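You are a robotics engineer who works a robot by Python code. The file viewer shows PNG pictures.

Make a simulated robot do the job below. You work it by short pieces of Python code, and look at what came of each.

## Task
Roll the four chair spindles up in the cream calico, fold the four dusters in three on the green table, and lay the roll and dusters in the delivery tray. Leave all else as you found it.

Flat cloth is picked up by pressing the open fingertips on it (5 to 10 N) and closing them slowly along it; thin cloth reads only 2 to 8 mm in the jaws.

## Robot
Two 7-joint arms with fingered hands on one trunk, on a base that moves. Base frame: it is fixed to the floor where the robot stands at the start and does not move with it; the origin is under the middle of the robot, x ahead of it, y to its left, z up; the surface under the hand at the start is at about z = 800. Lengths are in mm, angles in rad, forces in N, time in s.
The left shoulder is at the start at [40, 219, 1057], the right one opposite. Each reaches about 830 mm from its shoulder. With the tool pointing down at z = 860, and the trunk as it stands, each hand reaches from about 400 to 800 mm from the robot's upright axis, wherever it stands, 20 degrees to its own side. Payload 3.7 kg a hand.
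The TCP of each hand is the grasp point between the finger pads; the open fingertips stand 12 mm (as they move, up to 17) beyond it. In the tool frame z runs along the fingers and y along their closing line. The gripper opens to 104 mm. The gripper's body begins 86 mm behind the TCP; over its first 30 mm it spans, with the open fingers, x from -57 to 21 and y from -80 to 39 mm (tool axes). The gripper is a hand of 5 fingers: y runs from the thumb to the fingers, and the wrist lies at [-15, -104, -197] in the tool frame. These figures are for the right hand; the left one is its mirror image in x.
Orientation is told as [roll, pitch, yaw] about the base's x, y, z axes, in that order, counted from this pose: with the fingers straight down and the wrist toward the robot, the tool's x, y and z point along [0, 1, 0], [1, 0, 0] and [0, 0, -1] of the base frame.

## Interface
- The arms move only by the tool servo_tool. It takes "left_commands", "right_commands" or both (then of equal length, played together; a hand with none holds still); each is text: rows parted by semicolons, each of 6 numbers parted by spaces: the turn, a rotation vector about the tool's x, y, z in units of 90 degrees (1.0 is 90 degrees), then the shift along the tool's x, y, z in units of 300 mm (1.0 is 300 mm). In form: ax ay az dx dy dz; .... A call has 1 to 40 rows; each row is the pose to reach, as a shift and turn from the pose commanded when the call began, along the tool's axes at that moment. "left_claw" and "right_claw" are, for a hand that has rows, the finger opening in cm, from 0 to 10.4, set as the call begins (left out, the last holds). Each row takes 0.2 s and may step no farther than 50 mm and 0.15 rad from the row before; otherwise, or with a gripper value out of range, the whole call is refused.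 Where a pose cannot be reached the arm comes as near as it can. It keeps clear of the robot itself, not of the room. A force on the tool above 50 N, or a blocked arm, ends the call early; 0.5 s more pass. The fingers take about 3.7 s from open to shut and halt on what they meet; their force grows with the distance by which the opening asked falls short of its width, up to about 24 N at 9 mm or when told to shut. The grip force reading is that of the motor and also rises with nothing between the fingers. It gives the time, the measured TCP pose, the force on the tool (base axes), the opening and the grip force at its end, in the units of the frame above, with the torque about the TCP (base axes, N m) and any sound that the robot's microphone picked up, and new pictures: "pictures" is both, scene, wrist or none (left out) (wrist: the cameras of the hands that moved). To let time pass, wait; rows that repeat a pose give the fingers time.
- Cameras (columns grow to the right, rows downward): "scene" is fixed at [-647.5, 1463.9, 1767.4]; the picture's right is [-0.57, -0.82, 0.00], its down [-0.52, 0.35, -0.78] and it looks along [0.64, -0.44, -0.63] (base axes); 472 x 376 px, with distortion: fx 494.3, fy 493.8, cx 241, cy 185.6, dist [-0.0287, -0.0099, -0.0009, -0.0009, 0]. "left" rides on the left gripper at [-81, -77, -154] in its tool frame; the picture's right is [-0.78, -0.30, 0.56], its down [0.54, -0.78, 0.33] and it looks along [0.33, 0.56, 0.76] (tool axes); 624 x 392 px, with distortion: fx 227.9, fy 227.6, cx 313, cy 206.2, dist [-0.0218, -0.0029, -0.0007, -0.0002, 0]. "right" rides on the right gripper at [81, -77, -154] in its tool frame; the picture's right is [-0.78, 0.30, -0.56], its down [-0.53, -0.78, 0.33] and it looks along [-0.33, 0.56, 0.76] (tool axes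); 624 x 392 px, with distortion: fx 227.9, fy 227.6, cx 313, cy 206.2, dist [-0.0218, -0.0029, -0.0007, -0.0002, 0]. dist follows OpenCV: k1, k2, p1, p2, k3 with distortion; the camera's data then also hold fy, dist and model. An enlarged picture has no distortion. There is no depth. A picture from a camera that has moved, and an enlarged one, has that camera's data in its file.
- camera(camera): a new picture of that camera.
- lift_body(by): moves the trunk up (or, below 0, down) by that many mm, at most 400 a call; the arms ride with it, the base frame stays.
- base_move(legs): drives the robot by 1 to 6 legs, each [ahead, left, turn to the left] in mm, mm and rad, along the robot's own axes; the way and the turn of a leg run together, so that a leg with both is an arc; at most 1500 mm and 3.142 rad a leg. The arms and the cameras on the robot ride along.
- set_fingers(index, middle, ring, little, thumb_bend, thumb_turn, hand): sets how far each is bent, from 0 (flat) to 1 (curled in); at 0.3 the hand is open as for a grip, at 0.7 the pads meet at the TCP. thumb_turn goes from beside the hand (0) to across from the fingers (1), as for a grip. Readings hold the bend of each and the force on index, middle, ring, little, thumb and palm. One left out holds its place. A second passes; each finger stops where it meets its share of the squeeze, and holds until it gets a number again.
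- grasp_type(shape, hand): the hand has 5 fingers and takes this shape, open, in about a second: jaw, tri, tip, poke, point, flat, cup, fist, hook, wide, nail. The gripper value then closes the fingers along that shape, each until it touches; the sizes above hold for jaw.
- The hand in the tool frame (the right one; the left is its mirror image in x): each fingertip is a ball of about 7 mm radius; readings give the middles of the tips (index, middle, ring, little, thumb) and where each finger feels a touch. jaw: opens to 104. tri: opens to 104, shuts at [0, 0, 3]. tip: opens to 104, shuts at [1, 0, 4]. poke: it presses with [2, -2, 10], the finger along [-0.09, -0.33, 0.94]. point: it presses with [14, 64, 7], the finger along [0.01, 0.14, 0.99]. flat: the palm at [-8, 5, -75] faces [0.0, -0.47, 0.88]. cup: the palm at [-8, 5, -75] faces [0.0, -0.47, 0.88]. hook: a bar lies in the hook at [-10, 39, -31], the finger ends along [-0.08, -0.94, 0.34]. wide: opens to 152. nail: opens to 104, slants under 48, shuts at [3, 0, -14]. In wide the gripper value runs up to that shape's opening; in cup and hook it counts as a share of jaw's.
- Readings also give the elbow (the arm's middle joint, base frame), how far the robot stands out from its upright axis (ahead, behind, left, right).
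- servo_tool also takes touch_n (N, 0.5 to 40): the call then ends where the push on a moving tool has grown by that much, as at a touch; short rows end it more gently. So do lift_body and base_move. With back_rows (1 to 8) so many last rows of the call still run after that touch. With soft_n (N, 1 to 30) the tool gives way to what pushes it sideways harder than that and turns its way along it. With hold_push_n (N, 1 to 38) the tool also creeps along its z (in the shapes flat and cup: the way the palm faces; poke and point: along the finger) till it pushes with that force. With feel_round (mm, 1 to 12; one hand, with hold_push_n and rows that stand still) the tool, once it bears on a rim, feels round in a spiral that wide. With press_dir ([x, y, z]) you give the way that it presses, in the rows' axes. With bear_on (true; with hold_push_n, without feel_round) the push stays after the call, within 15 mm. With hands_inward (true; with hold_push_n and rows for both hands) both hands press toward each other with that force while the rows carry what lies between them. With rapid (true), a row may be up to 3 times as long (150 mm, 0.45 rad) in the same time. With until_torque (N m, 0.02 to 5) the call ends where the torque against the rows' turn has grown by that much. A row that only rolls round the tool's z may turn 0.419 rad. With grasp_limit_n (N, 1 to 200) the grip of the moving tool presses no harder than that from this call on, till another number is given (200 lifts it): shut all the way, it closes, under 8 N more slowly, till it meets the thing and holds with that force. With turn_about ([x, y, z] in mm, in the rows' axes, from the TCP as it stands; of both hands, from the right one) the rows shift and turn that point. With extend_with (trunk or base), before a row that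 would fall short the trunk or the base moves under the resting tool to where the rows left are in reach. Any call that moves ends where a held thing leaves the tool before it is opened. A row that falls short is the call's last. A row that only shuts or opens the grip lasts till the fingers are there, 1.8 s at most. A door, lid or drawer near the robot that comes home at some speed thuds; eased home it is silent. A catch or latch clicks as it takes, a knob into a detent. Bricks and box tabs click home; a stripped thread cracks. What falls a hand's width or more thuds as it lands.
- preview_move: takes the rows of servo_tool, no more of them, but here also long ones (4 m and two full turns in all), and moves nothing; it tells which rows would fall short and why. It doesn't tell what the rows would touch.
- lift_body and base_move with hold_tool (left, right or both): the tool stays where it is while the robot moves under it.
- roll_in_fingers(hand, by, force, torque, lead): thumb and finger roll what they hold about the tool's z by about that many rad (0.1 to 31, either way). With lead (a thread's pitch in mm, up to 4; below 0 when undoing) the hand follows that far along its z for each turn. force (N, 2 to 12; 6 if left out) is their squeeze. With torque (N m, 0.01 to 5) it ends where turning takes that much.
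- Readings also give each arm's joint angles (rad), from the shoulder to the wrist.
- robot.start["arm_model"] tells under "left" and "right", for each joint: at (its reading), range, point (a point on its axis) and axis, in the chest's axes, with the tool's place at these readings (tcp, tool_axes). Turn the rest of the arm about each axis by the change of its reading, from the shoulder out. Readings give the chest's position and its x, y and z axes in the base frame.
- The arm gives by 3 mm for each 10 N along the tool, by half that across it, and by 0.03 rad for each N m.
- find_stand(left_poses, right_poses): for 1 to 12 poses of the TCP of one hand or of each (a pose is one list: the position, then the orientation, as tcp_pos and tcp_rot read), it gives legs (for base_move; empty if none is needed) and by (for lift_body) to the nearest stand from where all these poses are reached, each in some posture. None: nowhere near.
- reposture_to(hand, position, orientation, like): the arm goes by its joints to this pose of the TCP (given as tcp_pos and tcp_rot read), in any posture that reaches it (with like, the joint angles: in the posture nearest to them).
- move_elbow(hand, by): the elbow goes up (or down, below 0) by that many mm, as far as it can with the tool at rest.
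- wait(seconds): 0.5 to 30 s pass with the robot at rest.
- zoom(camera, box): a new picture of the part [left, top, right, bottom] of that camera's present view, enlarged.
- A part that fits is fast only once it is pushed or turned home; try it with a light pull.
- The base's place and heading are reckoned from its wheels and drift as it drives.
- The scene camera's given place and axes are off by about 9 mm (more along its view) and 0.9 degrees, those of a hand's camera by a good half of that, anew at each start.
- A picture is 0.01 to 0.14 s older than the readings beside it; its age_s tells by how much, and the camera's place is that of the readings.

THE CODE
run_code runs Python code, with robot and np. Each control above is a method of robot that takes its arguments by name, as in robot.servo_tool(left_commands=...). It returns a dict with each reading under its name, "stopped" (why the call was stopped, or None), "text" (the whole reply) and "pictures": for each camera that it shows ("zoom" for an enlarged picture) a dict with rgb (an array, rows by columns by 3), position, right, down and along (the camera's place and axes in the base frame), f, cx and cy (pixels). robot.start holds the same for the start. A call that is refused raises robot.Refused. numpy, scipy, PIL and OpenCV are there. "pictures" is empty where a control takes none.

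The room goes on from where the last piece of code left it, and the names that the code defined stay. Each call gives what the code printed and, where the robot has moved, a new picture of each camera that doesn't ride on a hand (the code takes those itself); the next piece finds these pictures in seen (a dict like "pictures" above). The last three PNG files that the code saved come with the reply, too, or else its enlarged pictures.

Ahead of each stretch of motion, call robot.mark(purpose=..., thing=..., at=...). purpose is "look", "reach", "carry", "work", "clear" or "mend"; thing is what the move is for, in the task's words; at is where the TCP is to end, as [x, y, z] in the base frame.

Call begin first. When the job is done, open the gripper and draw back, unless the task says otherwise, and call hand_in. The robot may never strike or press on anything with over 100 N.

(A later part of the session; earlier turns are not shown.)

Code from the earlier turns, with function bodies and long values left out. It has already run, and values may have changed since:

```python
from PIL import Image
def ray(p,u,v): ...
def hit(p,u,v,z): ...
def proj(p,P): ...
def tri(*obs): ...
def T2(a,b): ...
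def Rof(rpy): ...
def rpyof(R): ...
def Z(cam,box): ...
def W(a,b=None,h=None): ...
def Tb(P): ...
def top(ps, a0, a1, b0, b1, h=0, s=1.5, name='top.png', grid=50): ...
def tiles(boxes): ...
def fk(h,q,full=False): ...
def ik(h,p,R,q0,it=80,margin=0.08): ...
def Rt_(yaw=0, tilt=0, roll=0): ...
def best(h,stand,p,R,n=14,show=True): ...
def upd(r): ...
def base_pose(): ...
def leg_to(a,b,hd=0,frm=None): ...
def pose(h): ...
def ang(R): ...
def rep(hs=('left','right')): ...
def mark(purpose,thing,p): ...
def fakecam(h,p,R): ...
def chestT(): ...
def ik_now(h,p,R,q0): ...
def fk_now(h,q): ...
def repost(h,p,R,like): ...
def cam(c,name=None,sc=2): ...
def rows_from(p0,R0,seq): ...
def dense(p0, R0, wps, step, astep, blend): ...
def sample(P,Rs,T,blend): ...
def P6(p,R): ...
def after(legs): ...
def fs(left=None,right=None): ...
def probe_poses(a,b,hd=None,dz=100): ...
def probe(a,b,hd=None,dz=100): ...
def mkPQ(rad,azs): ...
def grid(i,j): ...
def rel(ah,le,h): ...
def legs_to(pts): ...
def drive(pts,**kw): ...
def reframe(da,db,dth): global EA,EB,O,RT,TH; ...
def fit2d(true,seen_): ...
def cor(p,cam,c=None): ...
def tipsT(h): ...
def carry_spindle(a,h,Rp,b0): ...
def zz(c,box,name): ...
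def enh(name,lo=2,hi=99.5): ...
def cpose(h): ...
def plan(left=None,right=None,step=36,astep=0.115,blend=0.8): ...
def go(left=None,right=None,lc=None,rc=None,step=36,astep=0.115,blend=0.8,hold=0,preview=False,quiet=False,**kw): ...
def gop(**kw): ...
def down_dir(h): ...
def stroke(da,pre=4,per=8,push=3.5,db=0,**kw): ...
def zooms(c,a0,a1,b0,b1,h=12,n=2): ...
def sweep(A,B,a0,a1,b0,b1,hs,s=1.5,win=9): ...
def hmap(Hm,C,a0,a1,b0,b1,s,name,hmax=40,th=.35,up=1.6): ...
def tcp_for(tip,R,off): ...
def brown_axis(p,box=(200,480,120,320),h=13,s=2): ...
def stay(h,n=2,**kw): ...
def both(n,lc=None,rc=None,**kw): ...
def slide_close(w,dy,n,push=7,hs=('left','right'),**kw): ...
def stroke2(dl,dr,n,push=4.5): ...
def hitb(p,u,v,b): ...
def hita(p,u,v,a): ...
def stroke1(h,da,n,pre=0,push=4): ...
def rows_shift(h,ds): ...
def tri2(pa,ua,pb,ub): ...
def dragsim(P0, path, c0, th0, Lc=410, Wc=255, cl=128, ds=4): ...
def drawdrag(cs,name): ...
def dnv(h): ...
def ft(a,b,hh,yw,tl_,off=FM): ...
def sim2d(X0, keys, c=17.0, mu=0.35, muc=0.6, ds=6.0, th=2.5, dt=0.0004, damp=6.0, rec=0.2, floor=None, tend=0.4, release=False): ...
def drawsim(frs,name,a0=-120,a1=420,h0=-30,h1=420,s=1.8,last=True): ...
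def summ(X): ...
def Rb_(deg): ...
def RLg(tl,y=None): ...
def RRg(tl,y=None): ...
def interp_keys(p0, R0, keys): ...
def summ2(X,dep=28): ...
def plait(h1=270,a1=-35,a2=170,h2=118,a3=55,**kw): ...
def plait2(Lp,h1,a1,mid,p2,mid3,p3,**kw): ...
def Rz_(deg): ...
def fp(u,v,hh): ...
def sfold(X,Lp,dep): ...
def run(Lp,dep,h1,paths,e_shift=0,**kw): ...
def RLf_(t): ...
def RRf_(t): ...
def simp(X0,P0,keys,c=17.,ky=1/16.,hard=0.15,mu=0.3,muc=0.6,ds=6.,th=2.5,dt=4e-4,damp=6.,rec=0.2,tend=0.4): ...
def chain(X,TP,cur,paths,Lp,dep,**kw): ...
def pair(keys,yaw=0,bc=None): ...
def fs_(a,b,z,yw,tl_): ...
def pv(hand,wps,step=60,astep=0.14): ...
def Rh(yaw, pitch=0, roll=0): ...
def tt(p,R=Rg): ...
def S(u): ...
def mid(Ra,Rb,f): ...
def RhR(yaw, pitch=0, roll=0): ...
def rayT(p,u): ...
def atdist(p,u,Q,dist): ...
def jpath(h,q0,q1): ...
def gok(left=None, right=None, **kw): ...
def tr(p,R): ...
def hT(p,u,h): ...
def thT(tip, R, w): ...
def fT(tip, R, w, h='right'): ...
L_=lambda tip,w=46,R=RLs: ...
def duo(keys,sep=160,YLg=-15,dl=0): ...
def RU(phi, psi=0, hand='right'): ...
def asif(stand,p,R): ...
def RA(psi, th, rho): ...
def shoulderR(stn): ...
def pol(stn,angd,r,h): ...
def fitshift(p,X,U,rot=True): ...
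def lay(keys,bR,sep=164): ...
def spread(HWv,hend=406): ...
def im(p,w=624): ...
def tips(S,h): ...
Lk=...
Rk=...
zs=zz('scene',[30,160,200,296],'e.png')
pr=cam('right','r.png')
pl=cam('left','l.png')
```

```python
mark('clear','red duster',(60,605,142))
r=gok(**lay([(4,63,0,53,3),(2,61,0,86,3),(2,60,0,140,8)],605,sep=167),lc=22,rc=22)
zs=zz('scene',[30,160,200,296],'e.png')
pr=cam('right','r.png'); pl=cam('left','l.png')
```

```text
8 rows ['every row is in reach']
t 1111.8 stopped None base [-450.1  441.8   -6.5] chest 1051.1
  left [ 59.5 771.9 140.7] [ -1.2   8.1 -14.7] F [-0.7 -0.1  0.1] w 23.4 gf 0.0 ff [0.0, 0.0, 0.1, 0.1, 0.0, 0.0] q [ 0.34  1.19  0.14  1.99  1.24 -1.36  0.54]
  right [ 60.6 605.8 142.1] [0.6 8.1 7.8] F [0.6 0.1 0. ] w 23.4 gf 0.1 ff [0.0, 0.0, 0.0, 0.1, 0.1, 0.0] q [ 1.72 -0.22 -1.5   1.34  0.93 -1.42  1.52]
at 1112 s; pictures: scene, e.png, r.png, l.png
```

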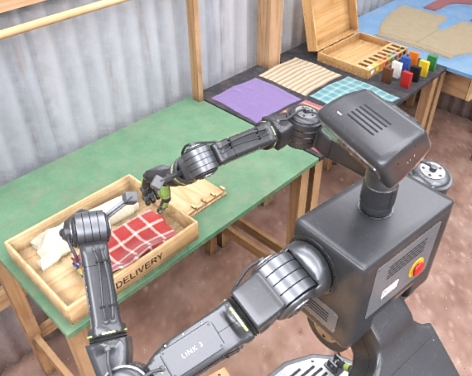

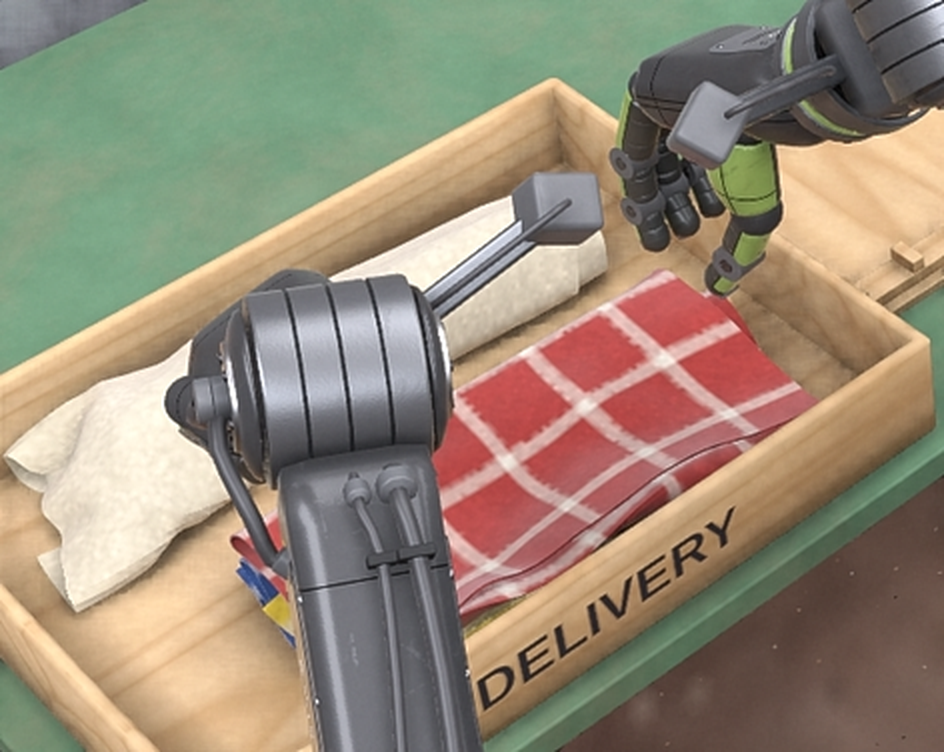

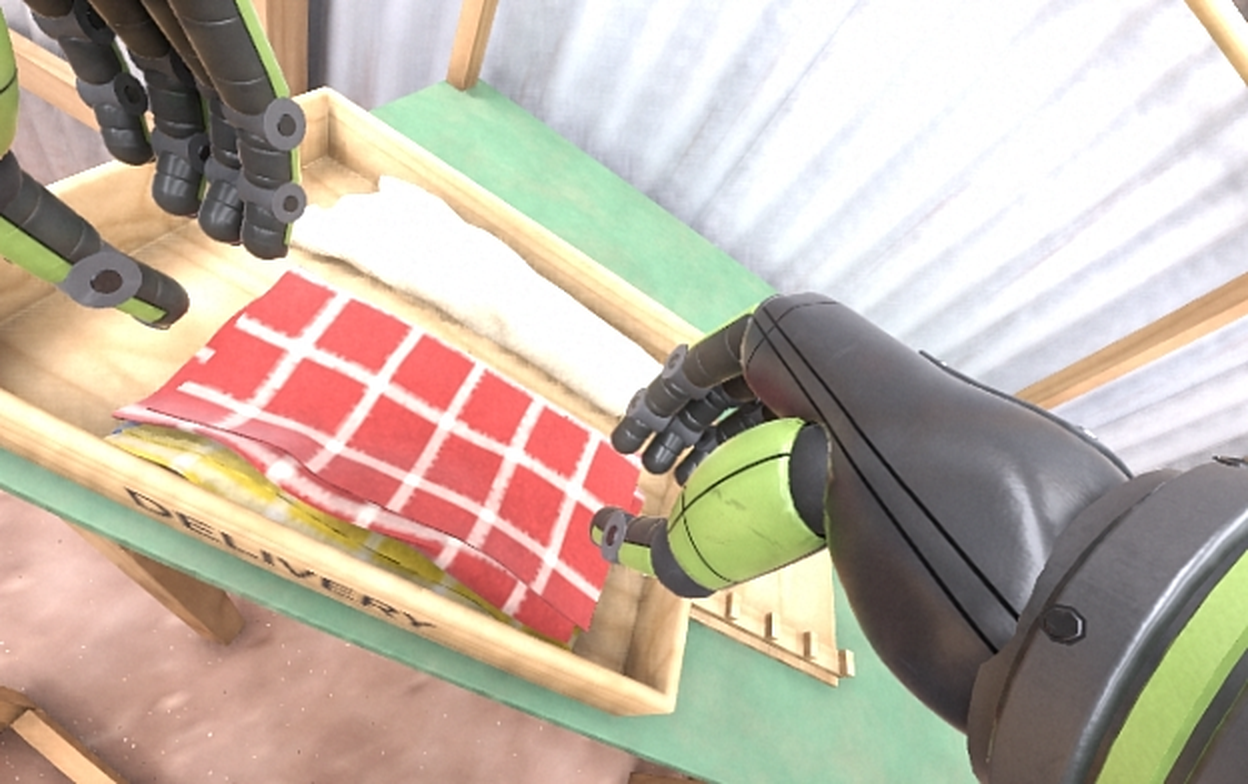

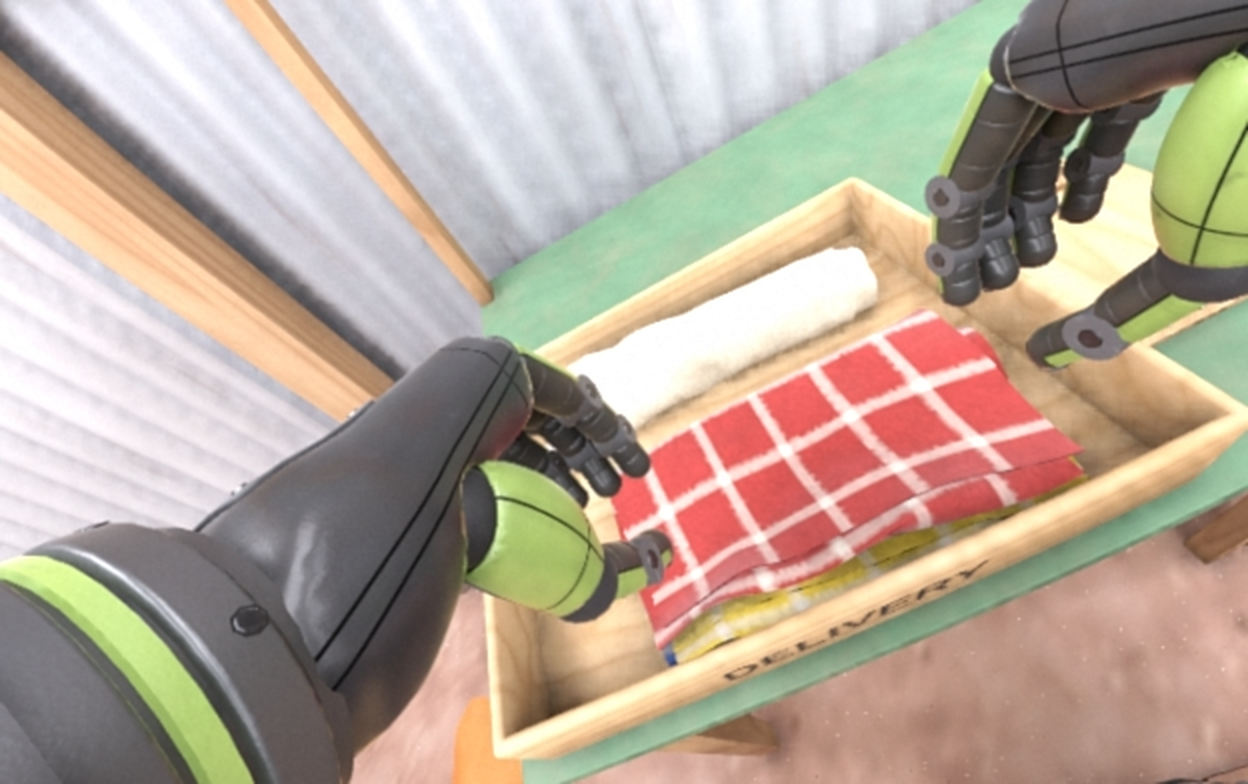

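```python
mark('clear','delivery tray',(-10,180,215))
r=gok(left=[(2,(45,735,185),RLg(14,-15)),(7,(-10,440,215),RLg(35,-15))],right=[(2,(45,560,187),RRg(14)),(7,(-10,230,215),RRg(35))],lc=80,rc=80)
zs=zz('scene',[0,160,210,328],'e.png')
pr=cam('right','r.png'); pl=cam('left','l.png')
```

```text
9 rows ['every row is in reach']
t 1114.1 stopped None base [-450.2  441.9   -6.5] chest 1050.2
  left [-10.2 440.  215.9] [ -1.4  35.4 -13.9] F [-0.1 -0.2  1.1] w 80.4 gf 0.0 ff [0.0, 0.0, 0.0, 0.0, 0.0, 0.1] q [ 1.17  0.38 -0.94  2.47  0.21 -2.    1.26]
  right [-10.1 230.2 215.7] [ 1.3 34.9  7.2] F [-0.1 -0.4  0.8] w 80.4 gf 0.0 ff [0.1, 0.1, 0.0, 0.1, 0.1, 0.0] q [ 1.77  1.16 -1.5   2.48  0.64 -1.14  1.42]
at 1114 s; pictures: scene, e.png, r.png, l.png
```

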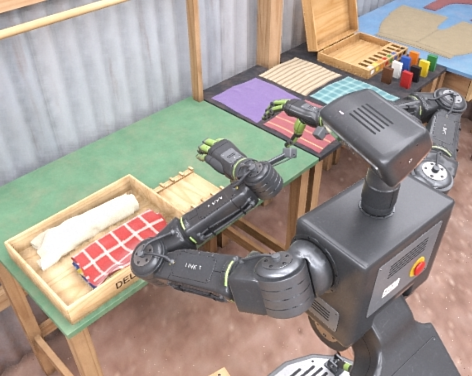

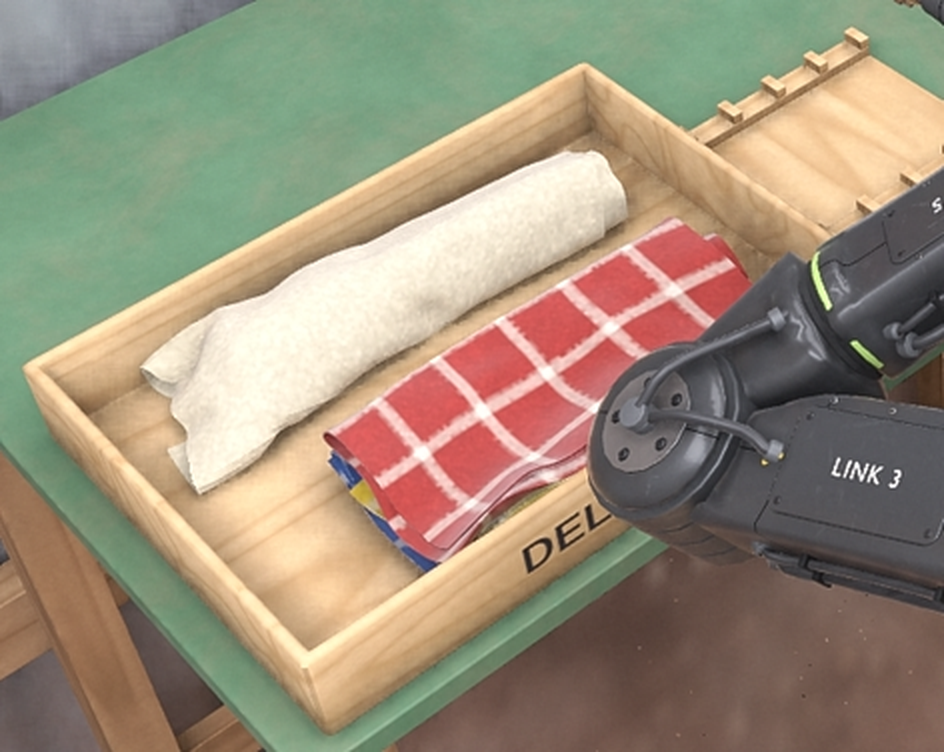

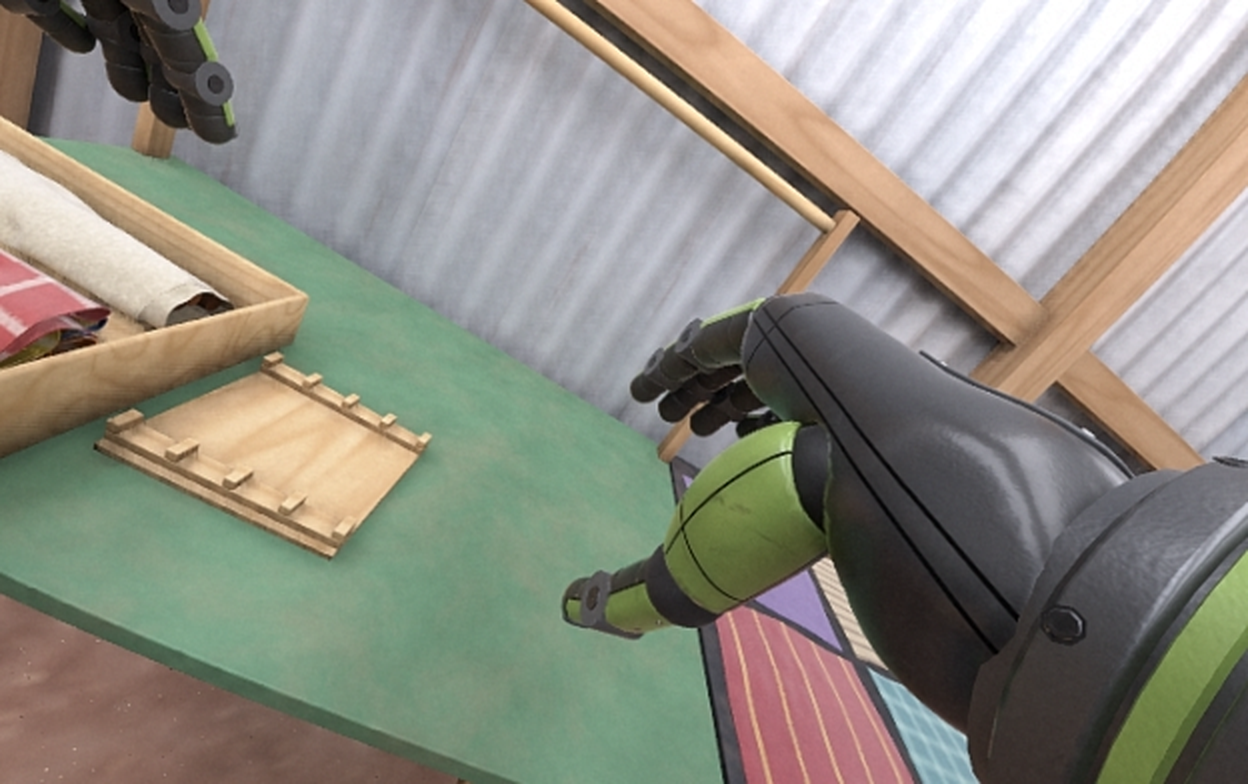

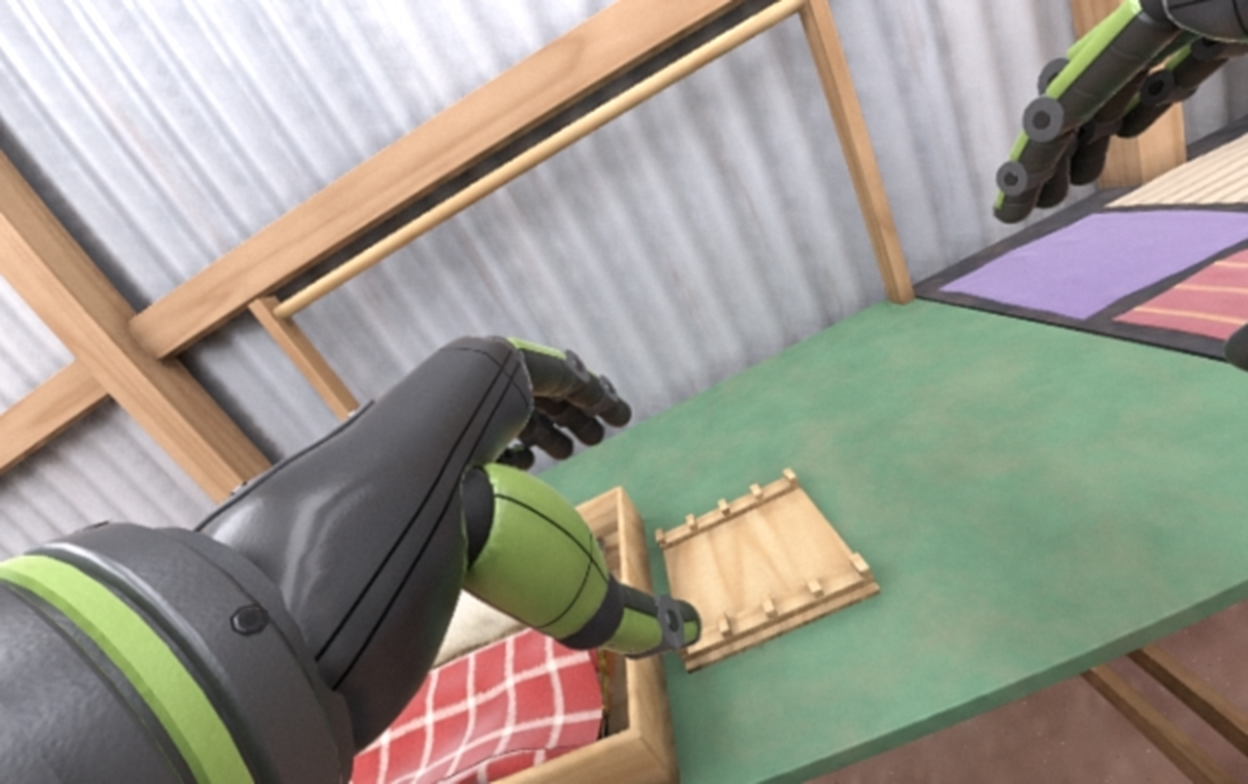

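```python
z=zz('right',[0,110,130,192],'r.png')
s0=robot.start['pictures']['scene']['rgb']; s1=robot.camera(camera='scene')['pictures']['scene']['rgb']
im=np.concatenate([s0,s1],1); Image.fromarray(im).resize((im.shape[1]*2,im.shape[0]*2),Image.LANCZOS).save('cmp.png')
z=zz('scene',[55,225,135,289],'e.png')
```

```text
at 1114 s; pictures: r.png, cmp.png, e.png
```

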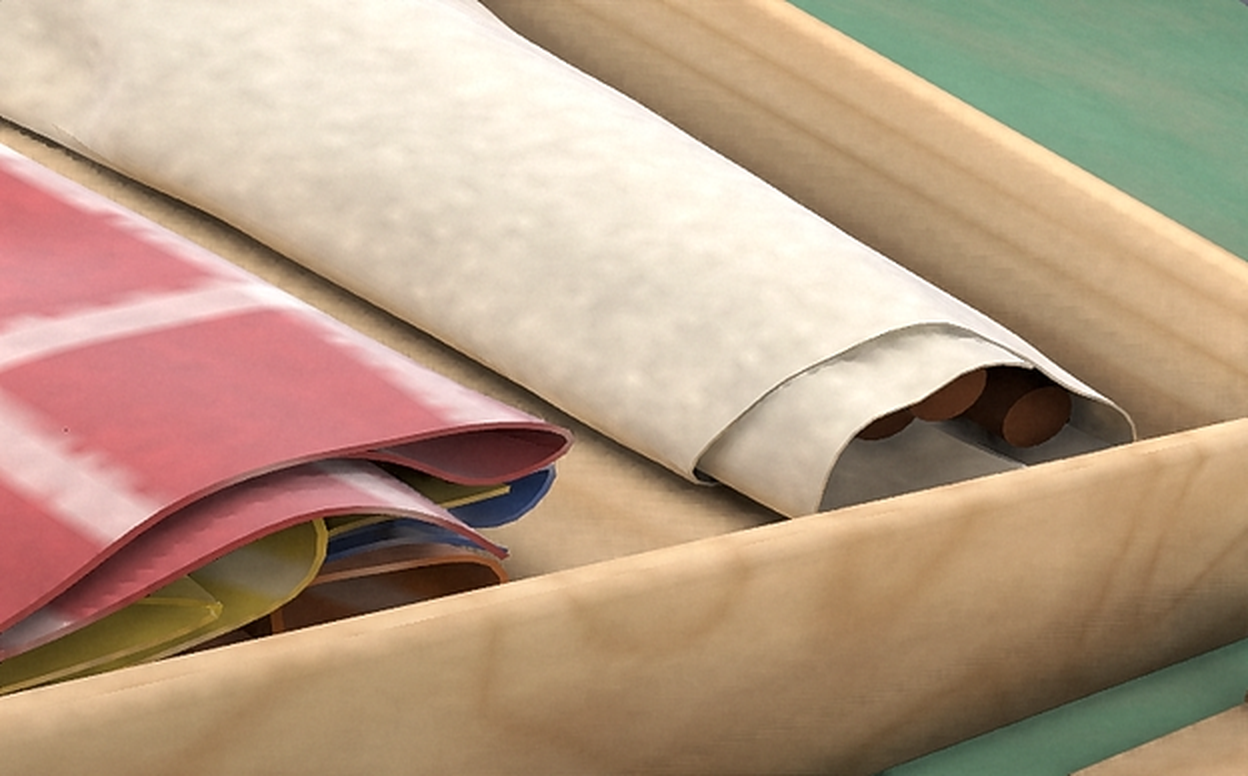

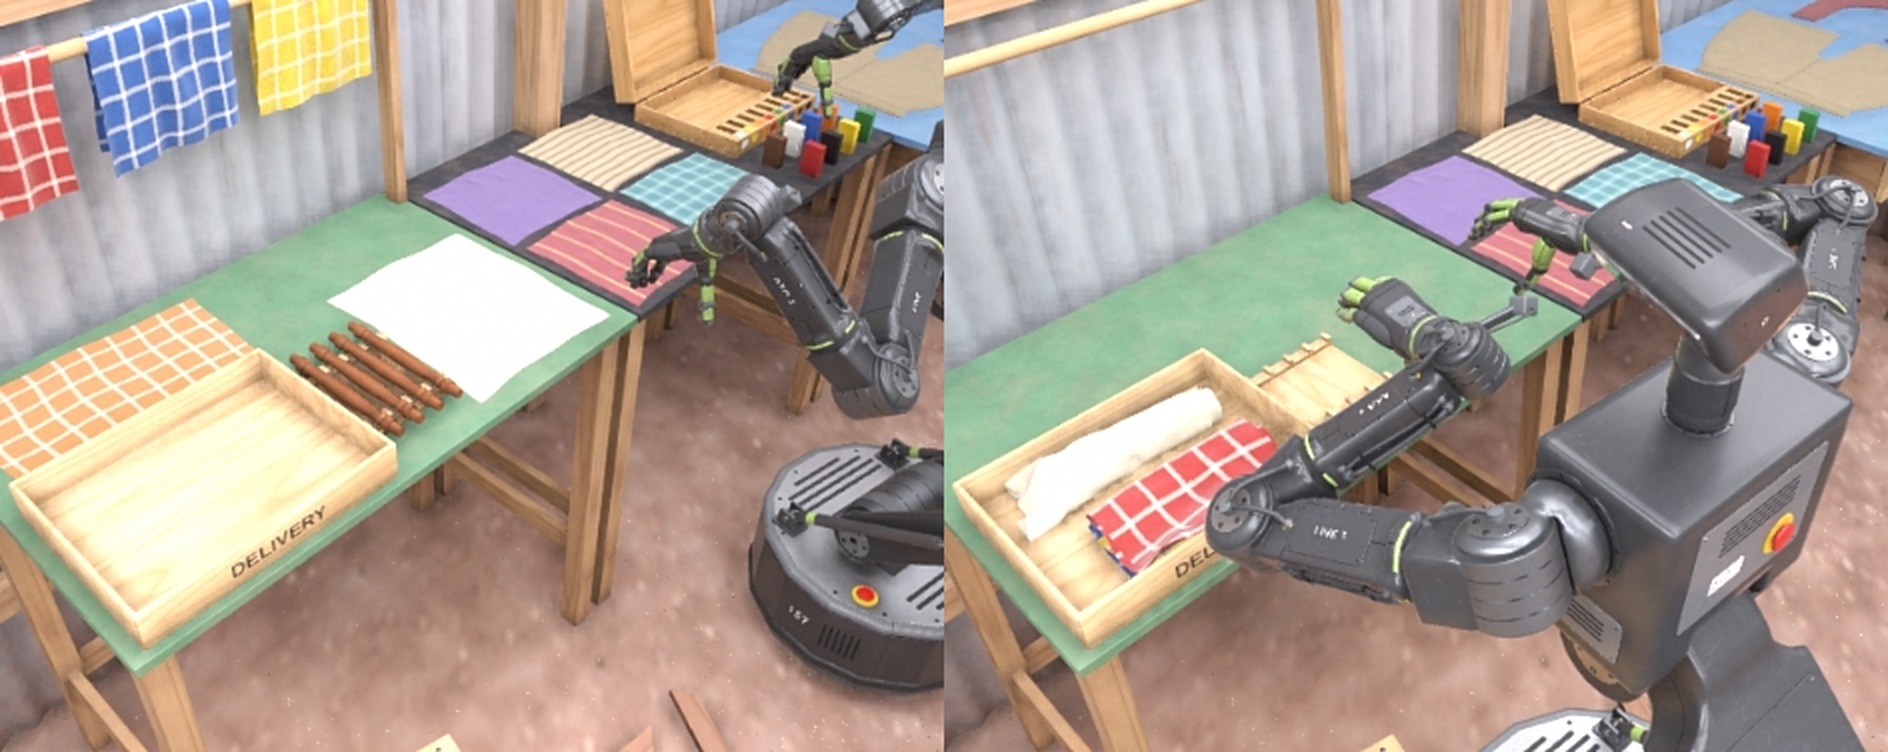

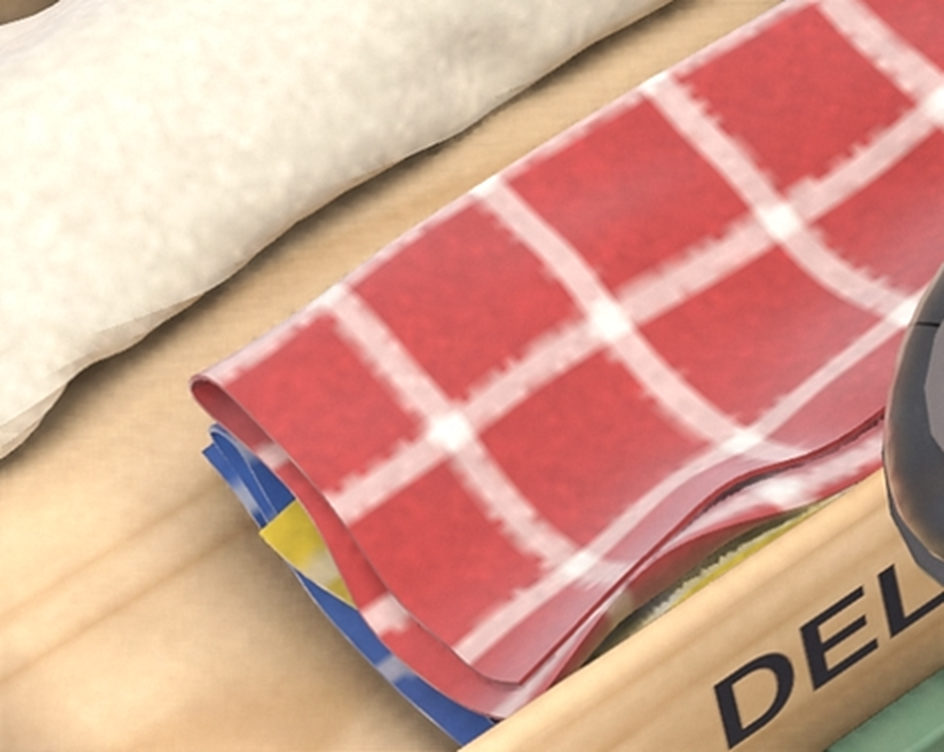

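```python
p0=cor(robot.start['pictures']['scene'],'scene')
for u in [(335,346),(342,345),(358,375),(368,375),(325,364),(308,375),(222,367)]:
    q=hit(p0,u[0],u[1],5.); print(u,np.round(q), 'dist from base axis',round(float(np.hypot(q[0]+450,q[1]-442))))
print(r['text'][:1500])
```

```text
(335, 346) [ 68. 515.   5.] dist from base axis 523
(342, 345) [ 54. 489.   5.] dist from base axis 506
(358, 375) [-77. 532.   5.] dist from base axis 384
(368, 375) [-100.  501.    5.] dist from base axis 355
(325, 364) [ 32. 602.   5.] dist from base axis 508
(308, 375) [ 37. 687.   5.] dist from base axis 545
(222, 367) [258. 935.   5.] dist from base axis 863
t: 1114.1
left_tcp_pos: [207.5, 927.3, 1013.9]
left_tcp_rot: [-0.243, -0.618, 0.159]
left_force: [-0.1, -0.2, 1.1]
left_moment: [0.04, 0.18, 0.03]
left_gripper_width: 80.4
left_gripper_force: 0.0
left_shape: jaw
left_bend: [0.39, 0.39, 0.39, 0.42, 0.39, 0.98]
left_finger forces: [0.0, 0.0, 0.0, 0.0, 0.0, 0.1]
left_fingertips: [[-5.8, 47.5, 3.2], [11.0, 47.2, 3.7], [27.6, 46.7, 0.4], [42.0, 44.7, -13.5], [-0.7, -47.8, 2.8]]
left_joint angles: [1.171, 0.382, -0.937, 2.473, 0.206, -1.998, 1.26]
left_elbow: [75.1, 1192.2, 944.9]
right_tcp_pos: [246.1, 721.0, 1013.7]
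right_tcp_rot: [0.126, -0.609, 0.206]
right_force: [0.0, -0.4, 0.8]
right_moment: [-0.03, 0.1, 0.09]
right_gripper_width: 80.4
right_gripper_force: 0.0
right_shape: jaw
right_bend: [0.39, 0.39, 0.39, 0.41, 0.39, 0.99]
right_finger forces: [0.1, 0.1, 0.0, 0.1, 0.1, 0.0]
right_fingertips: [[7.0, 47.2, 3.5], [-11.7, 46.9, 4.2], [-27.4, 47.8, -0.6], [-41.8, 48.3, -15.1], [0.1, -48.4, 2.7]]
right_joint angles: [1.773, 1.164, -1.501, 2.475, 0.641, -1.14, 1.421]
right_elbow: [-9.8, 359.0, 1081.1]
left joints allow a turn about the tool's z of: [4.712, 0.0]
right joints allow a turn about the tool's z of: [1.571, -0.698]
trunk travel left (down, up): [-288.0, 183.0]
robot x, y, heading: [-225.4, 848.5, 0.07]
stands out: [520.0, 400.0, 400.0, 560.0]
chest position: [-222.6, 848.7, 1050.2]
chest axes: [[0.9978, 0.0669, -0.0013], [-0.0669, 0.9978, -0.0001], [0.0013, 0.0001, 1.0]]
stops so far: 5
at 1114 s; pictures: none, as the robot has not moved
```

```python
z=zz('scene',[200,256,350,376],'e.png')
z=zz('scene',[280,0,472,153],'r.png')
```

```text
at 1114 s; pictures: e.png, r.png
```

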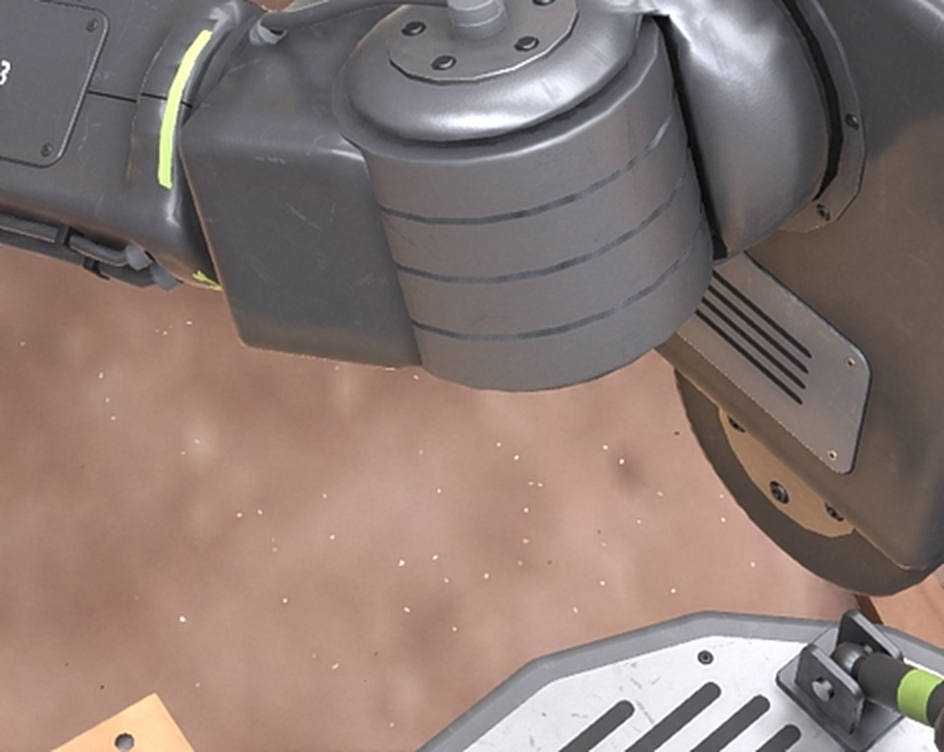

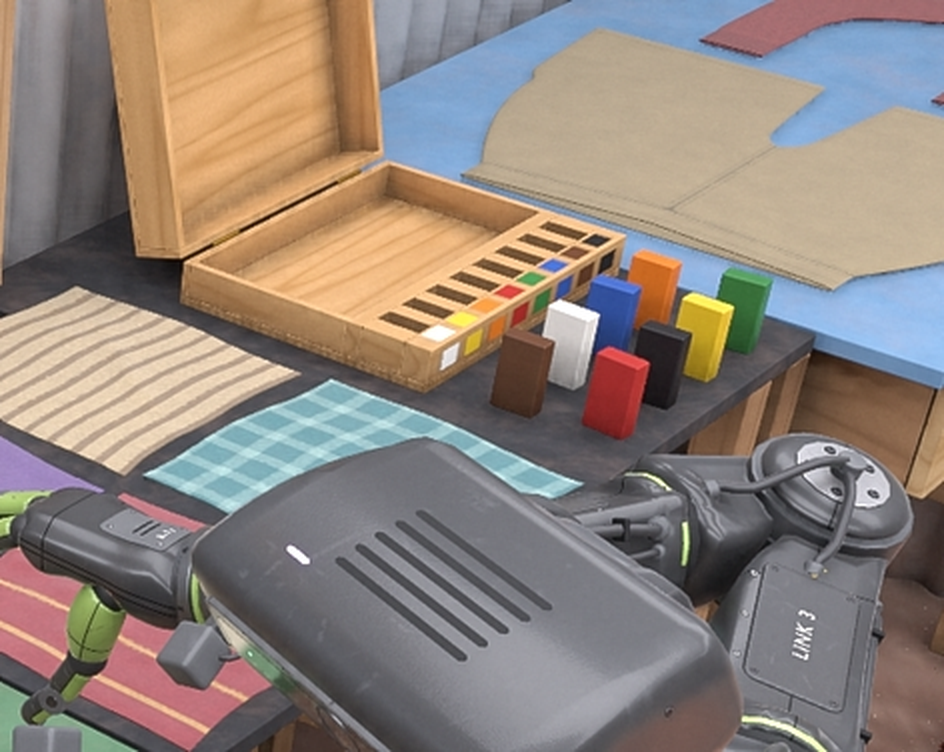

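Request:
hand_in()

```text
Handed in.
```

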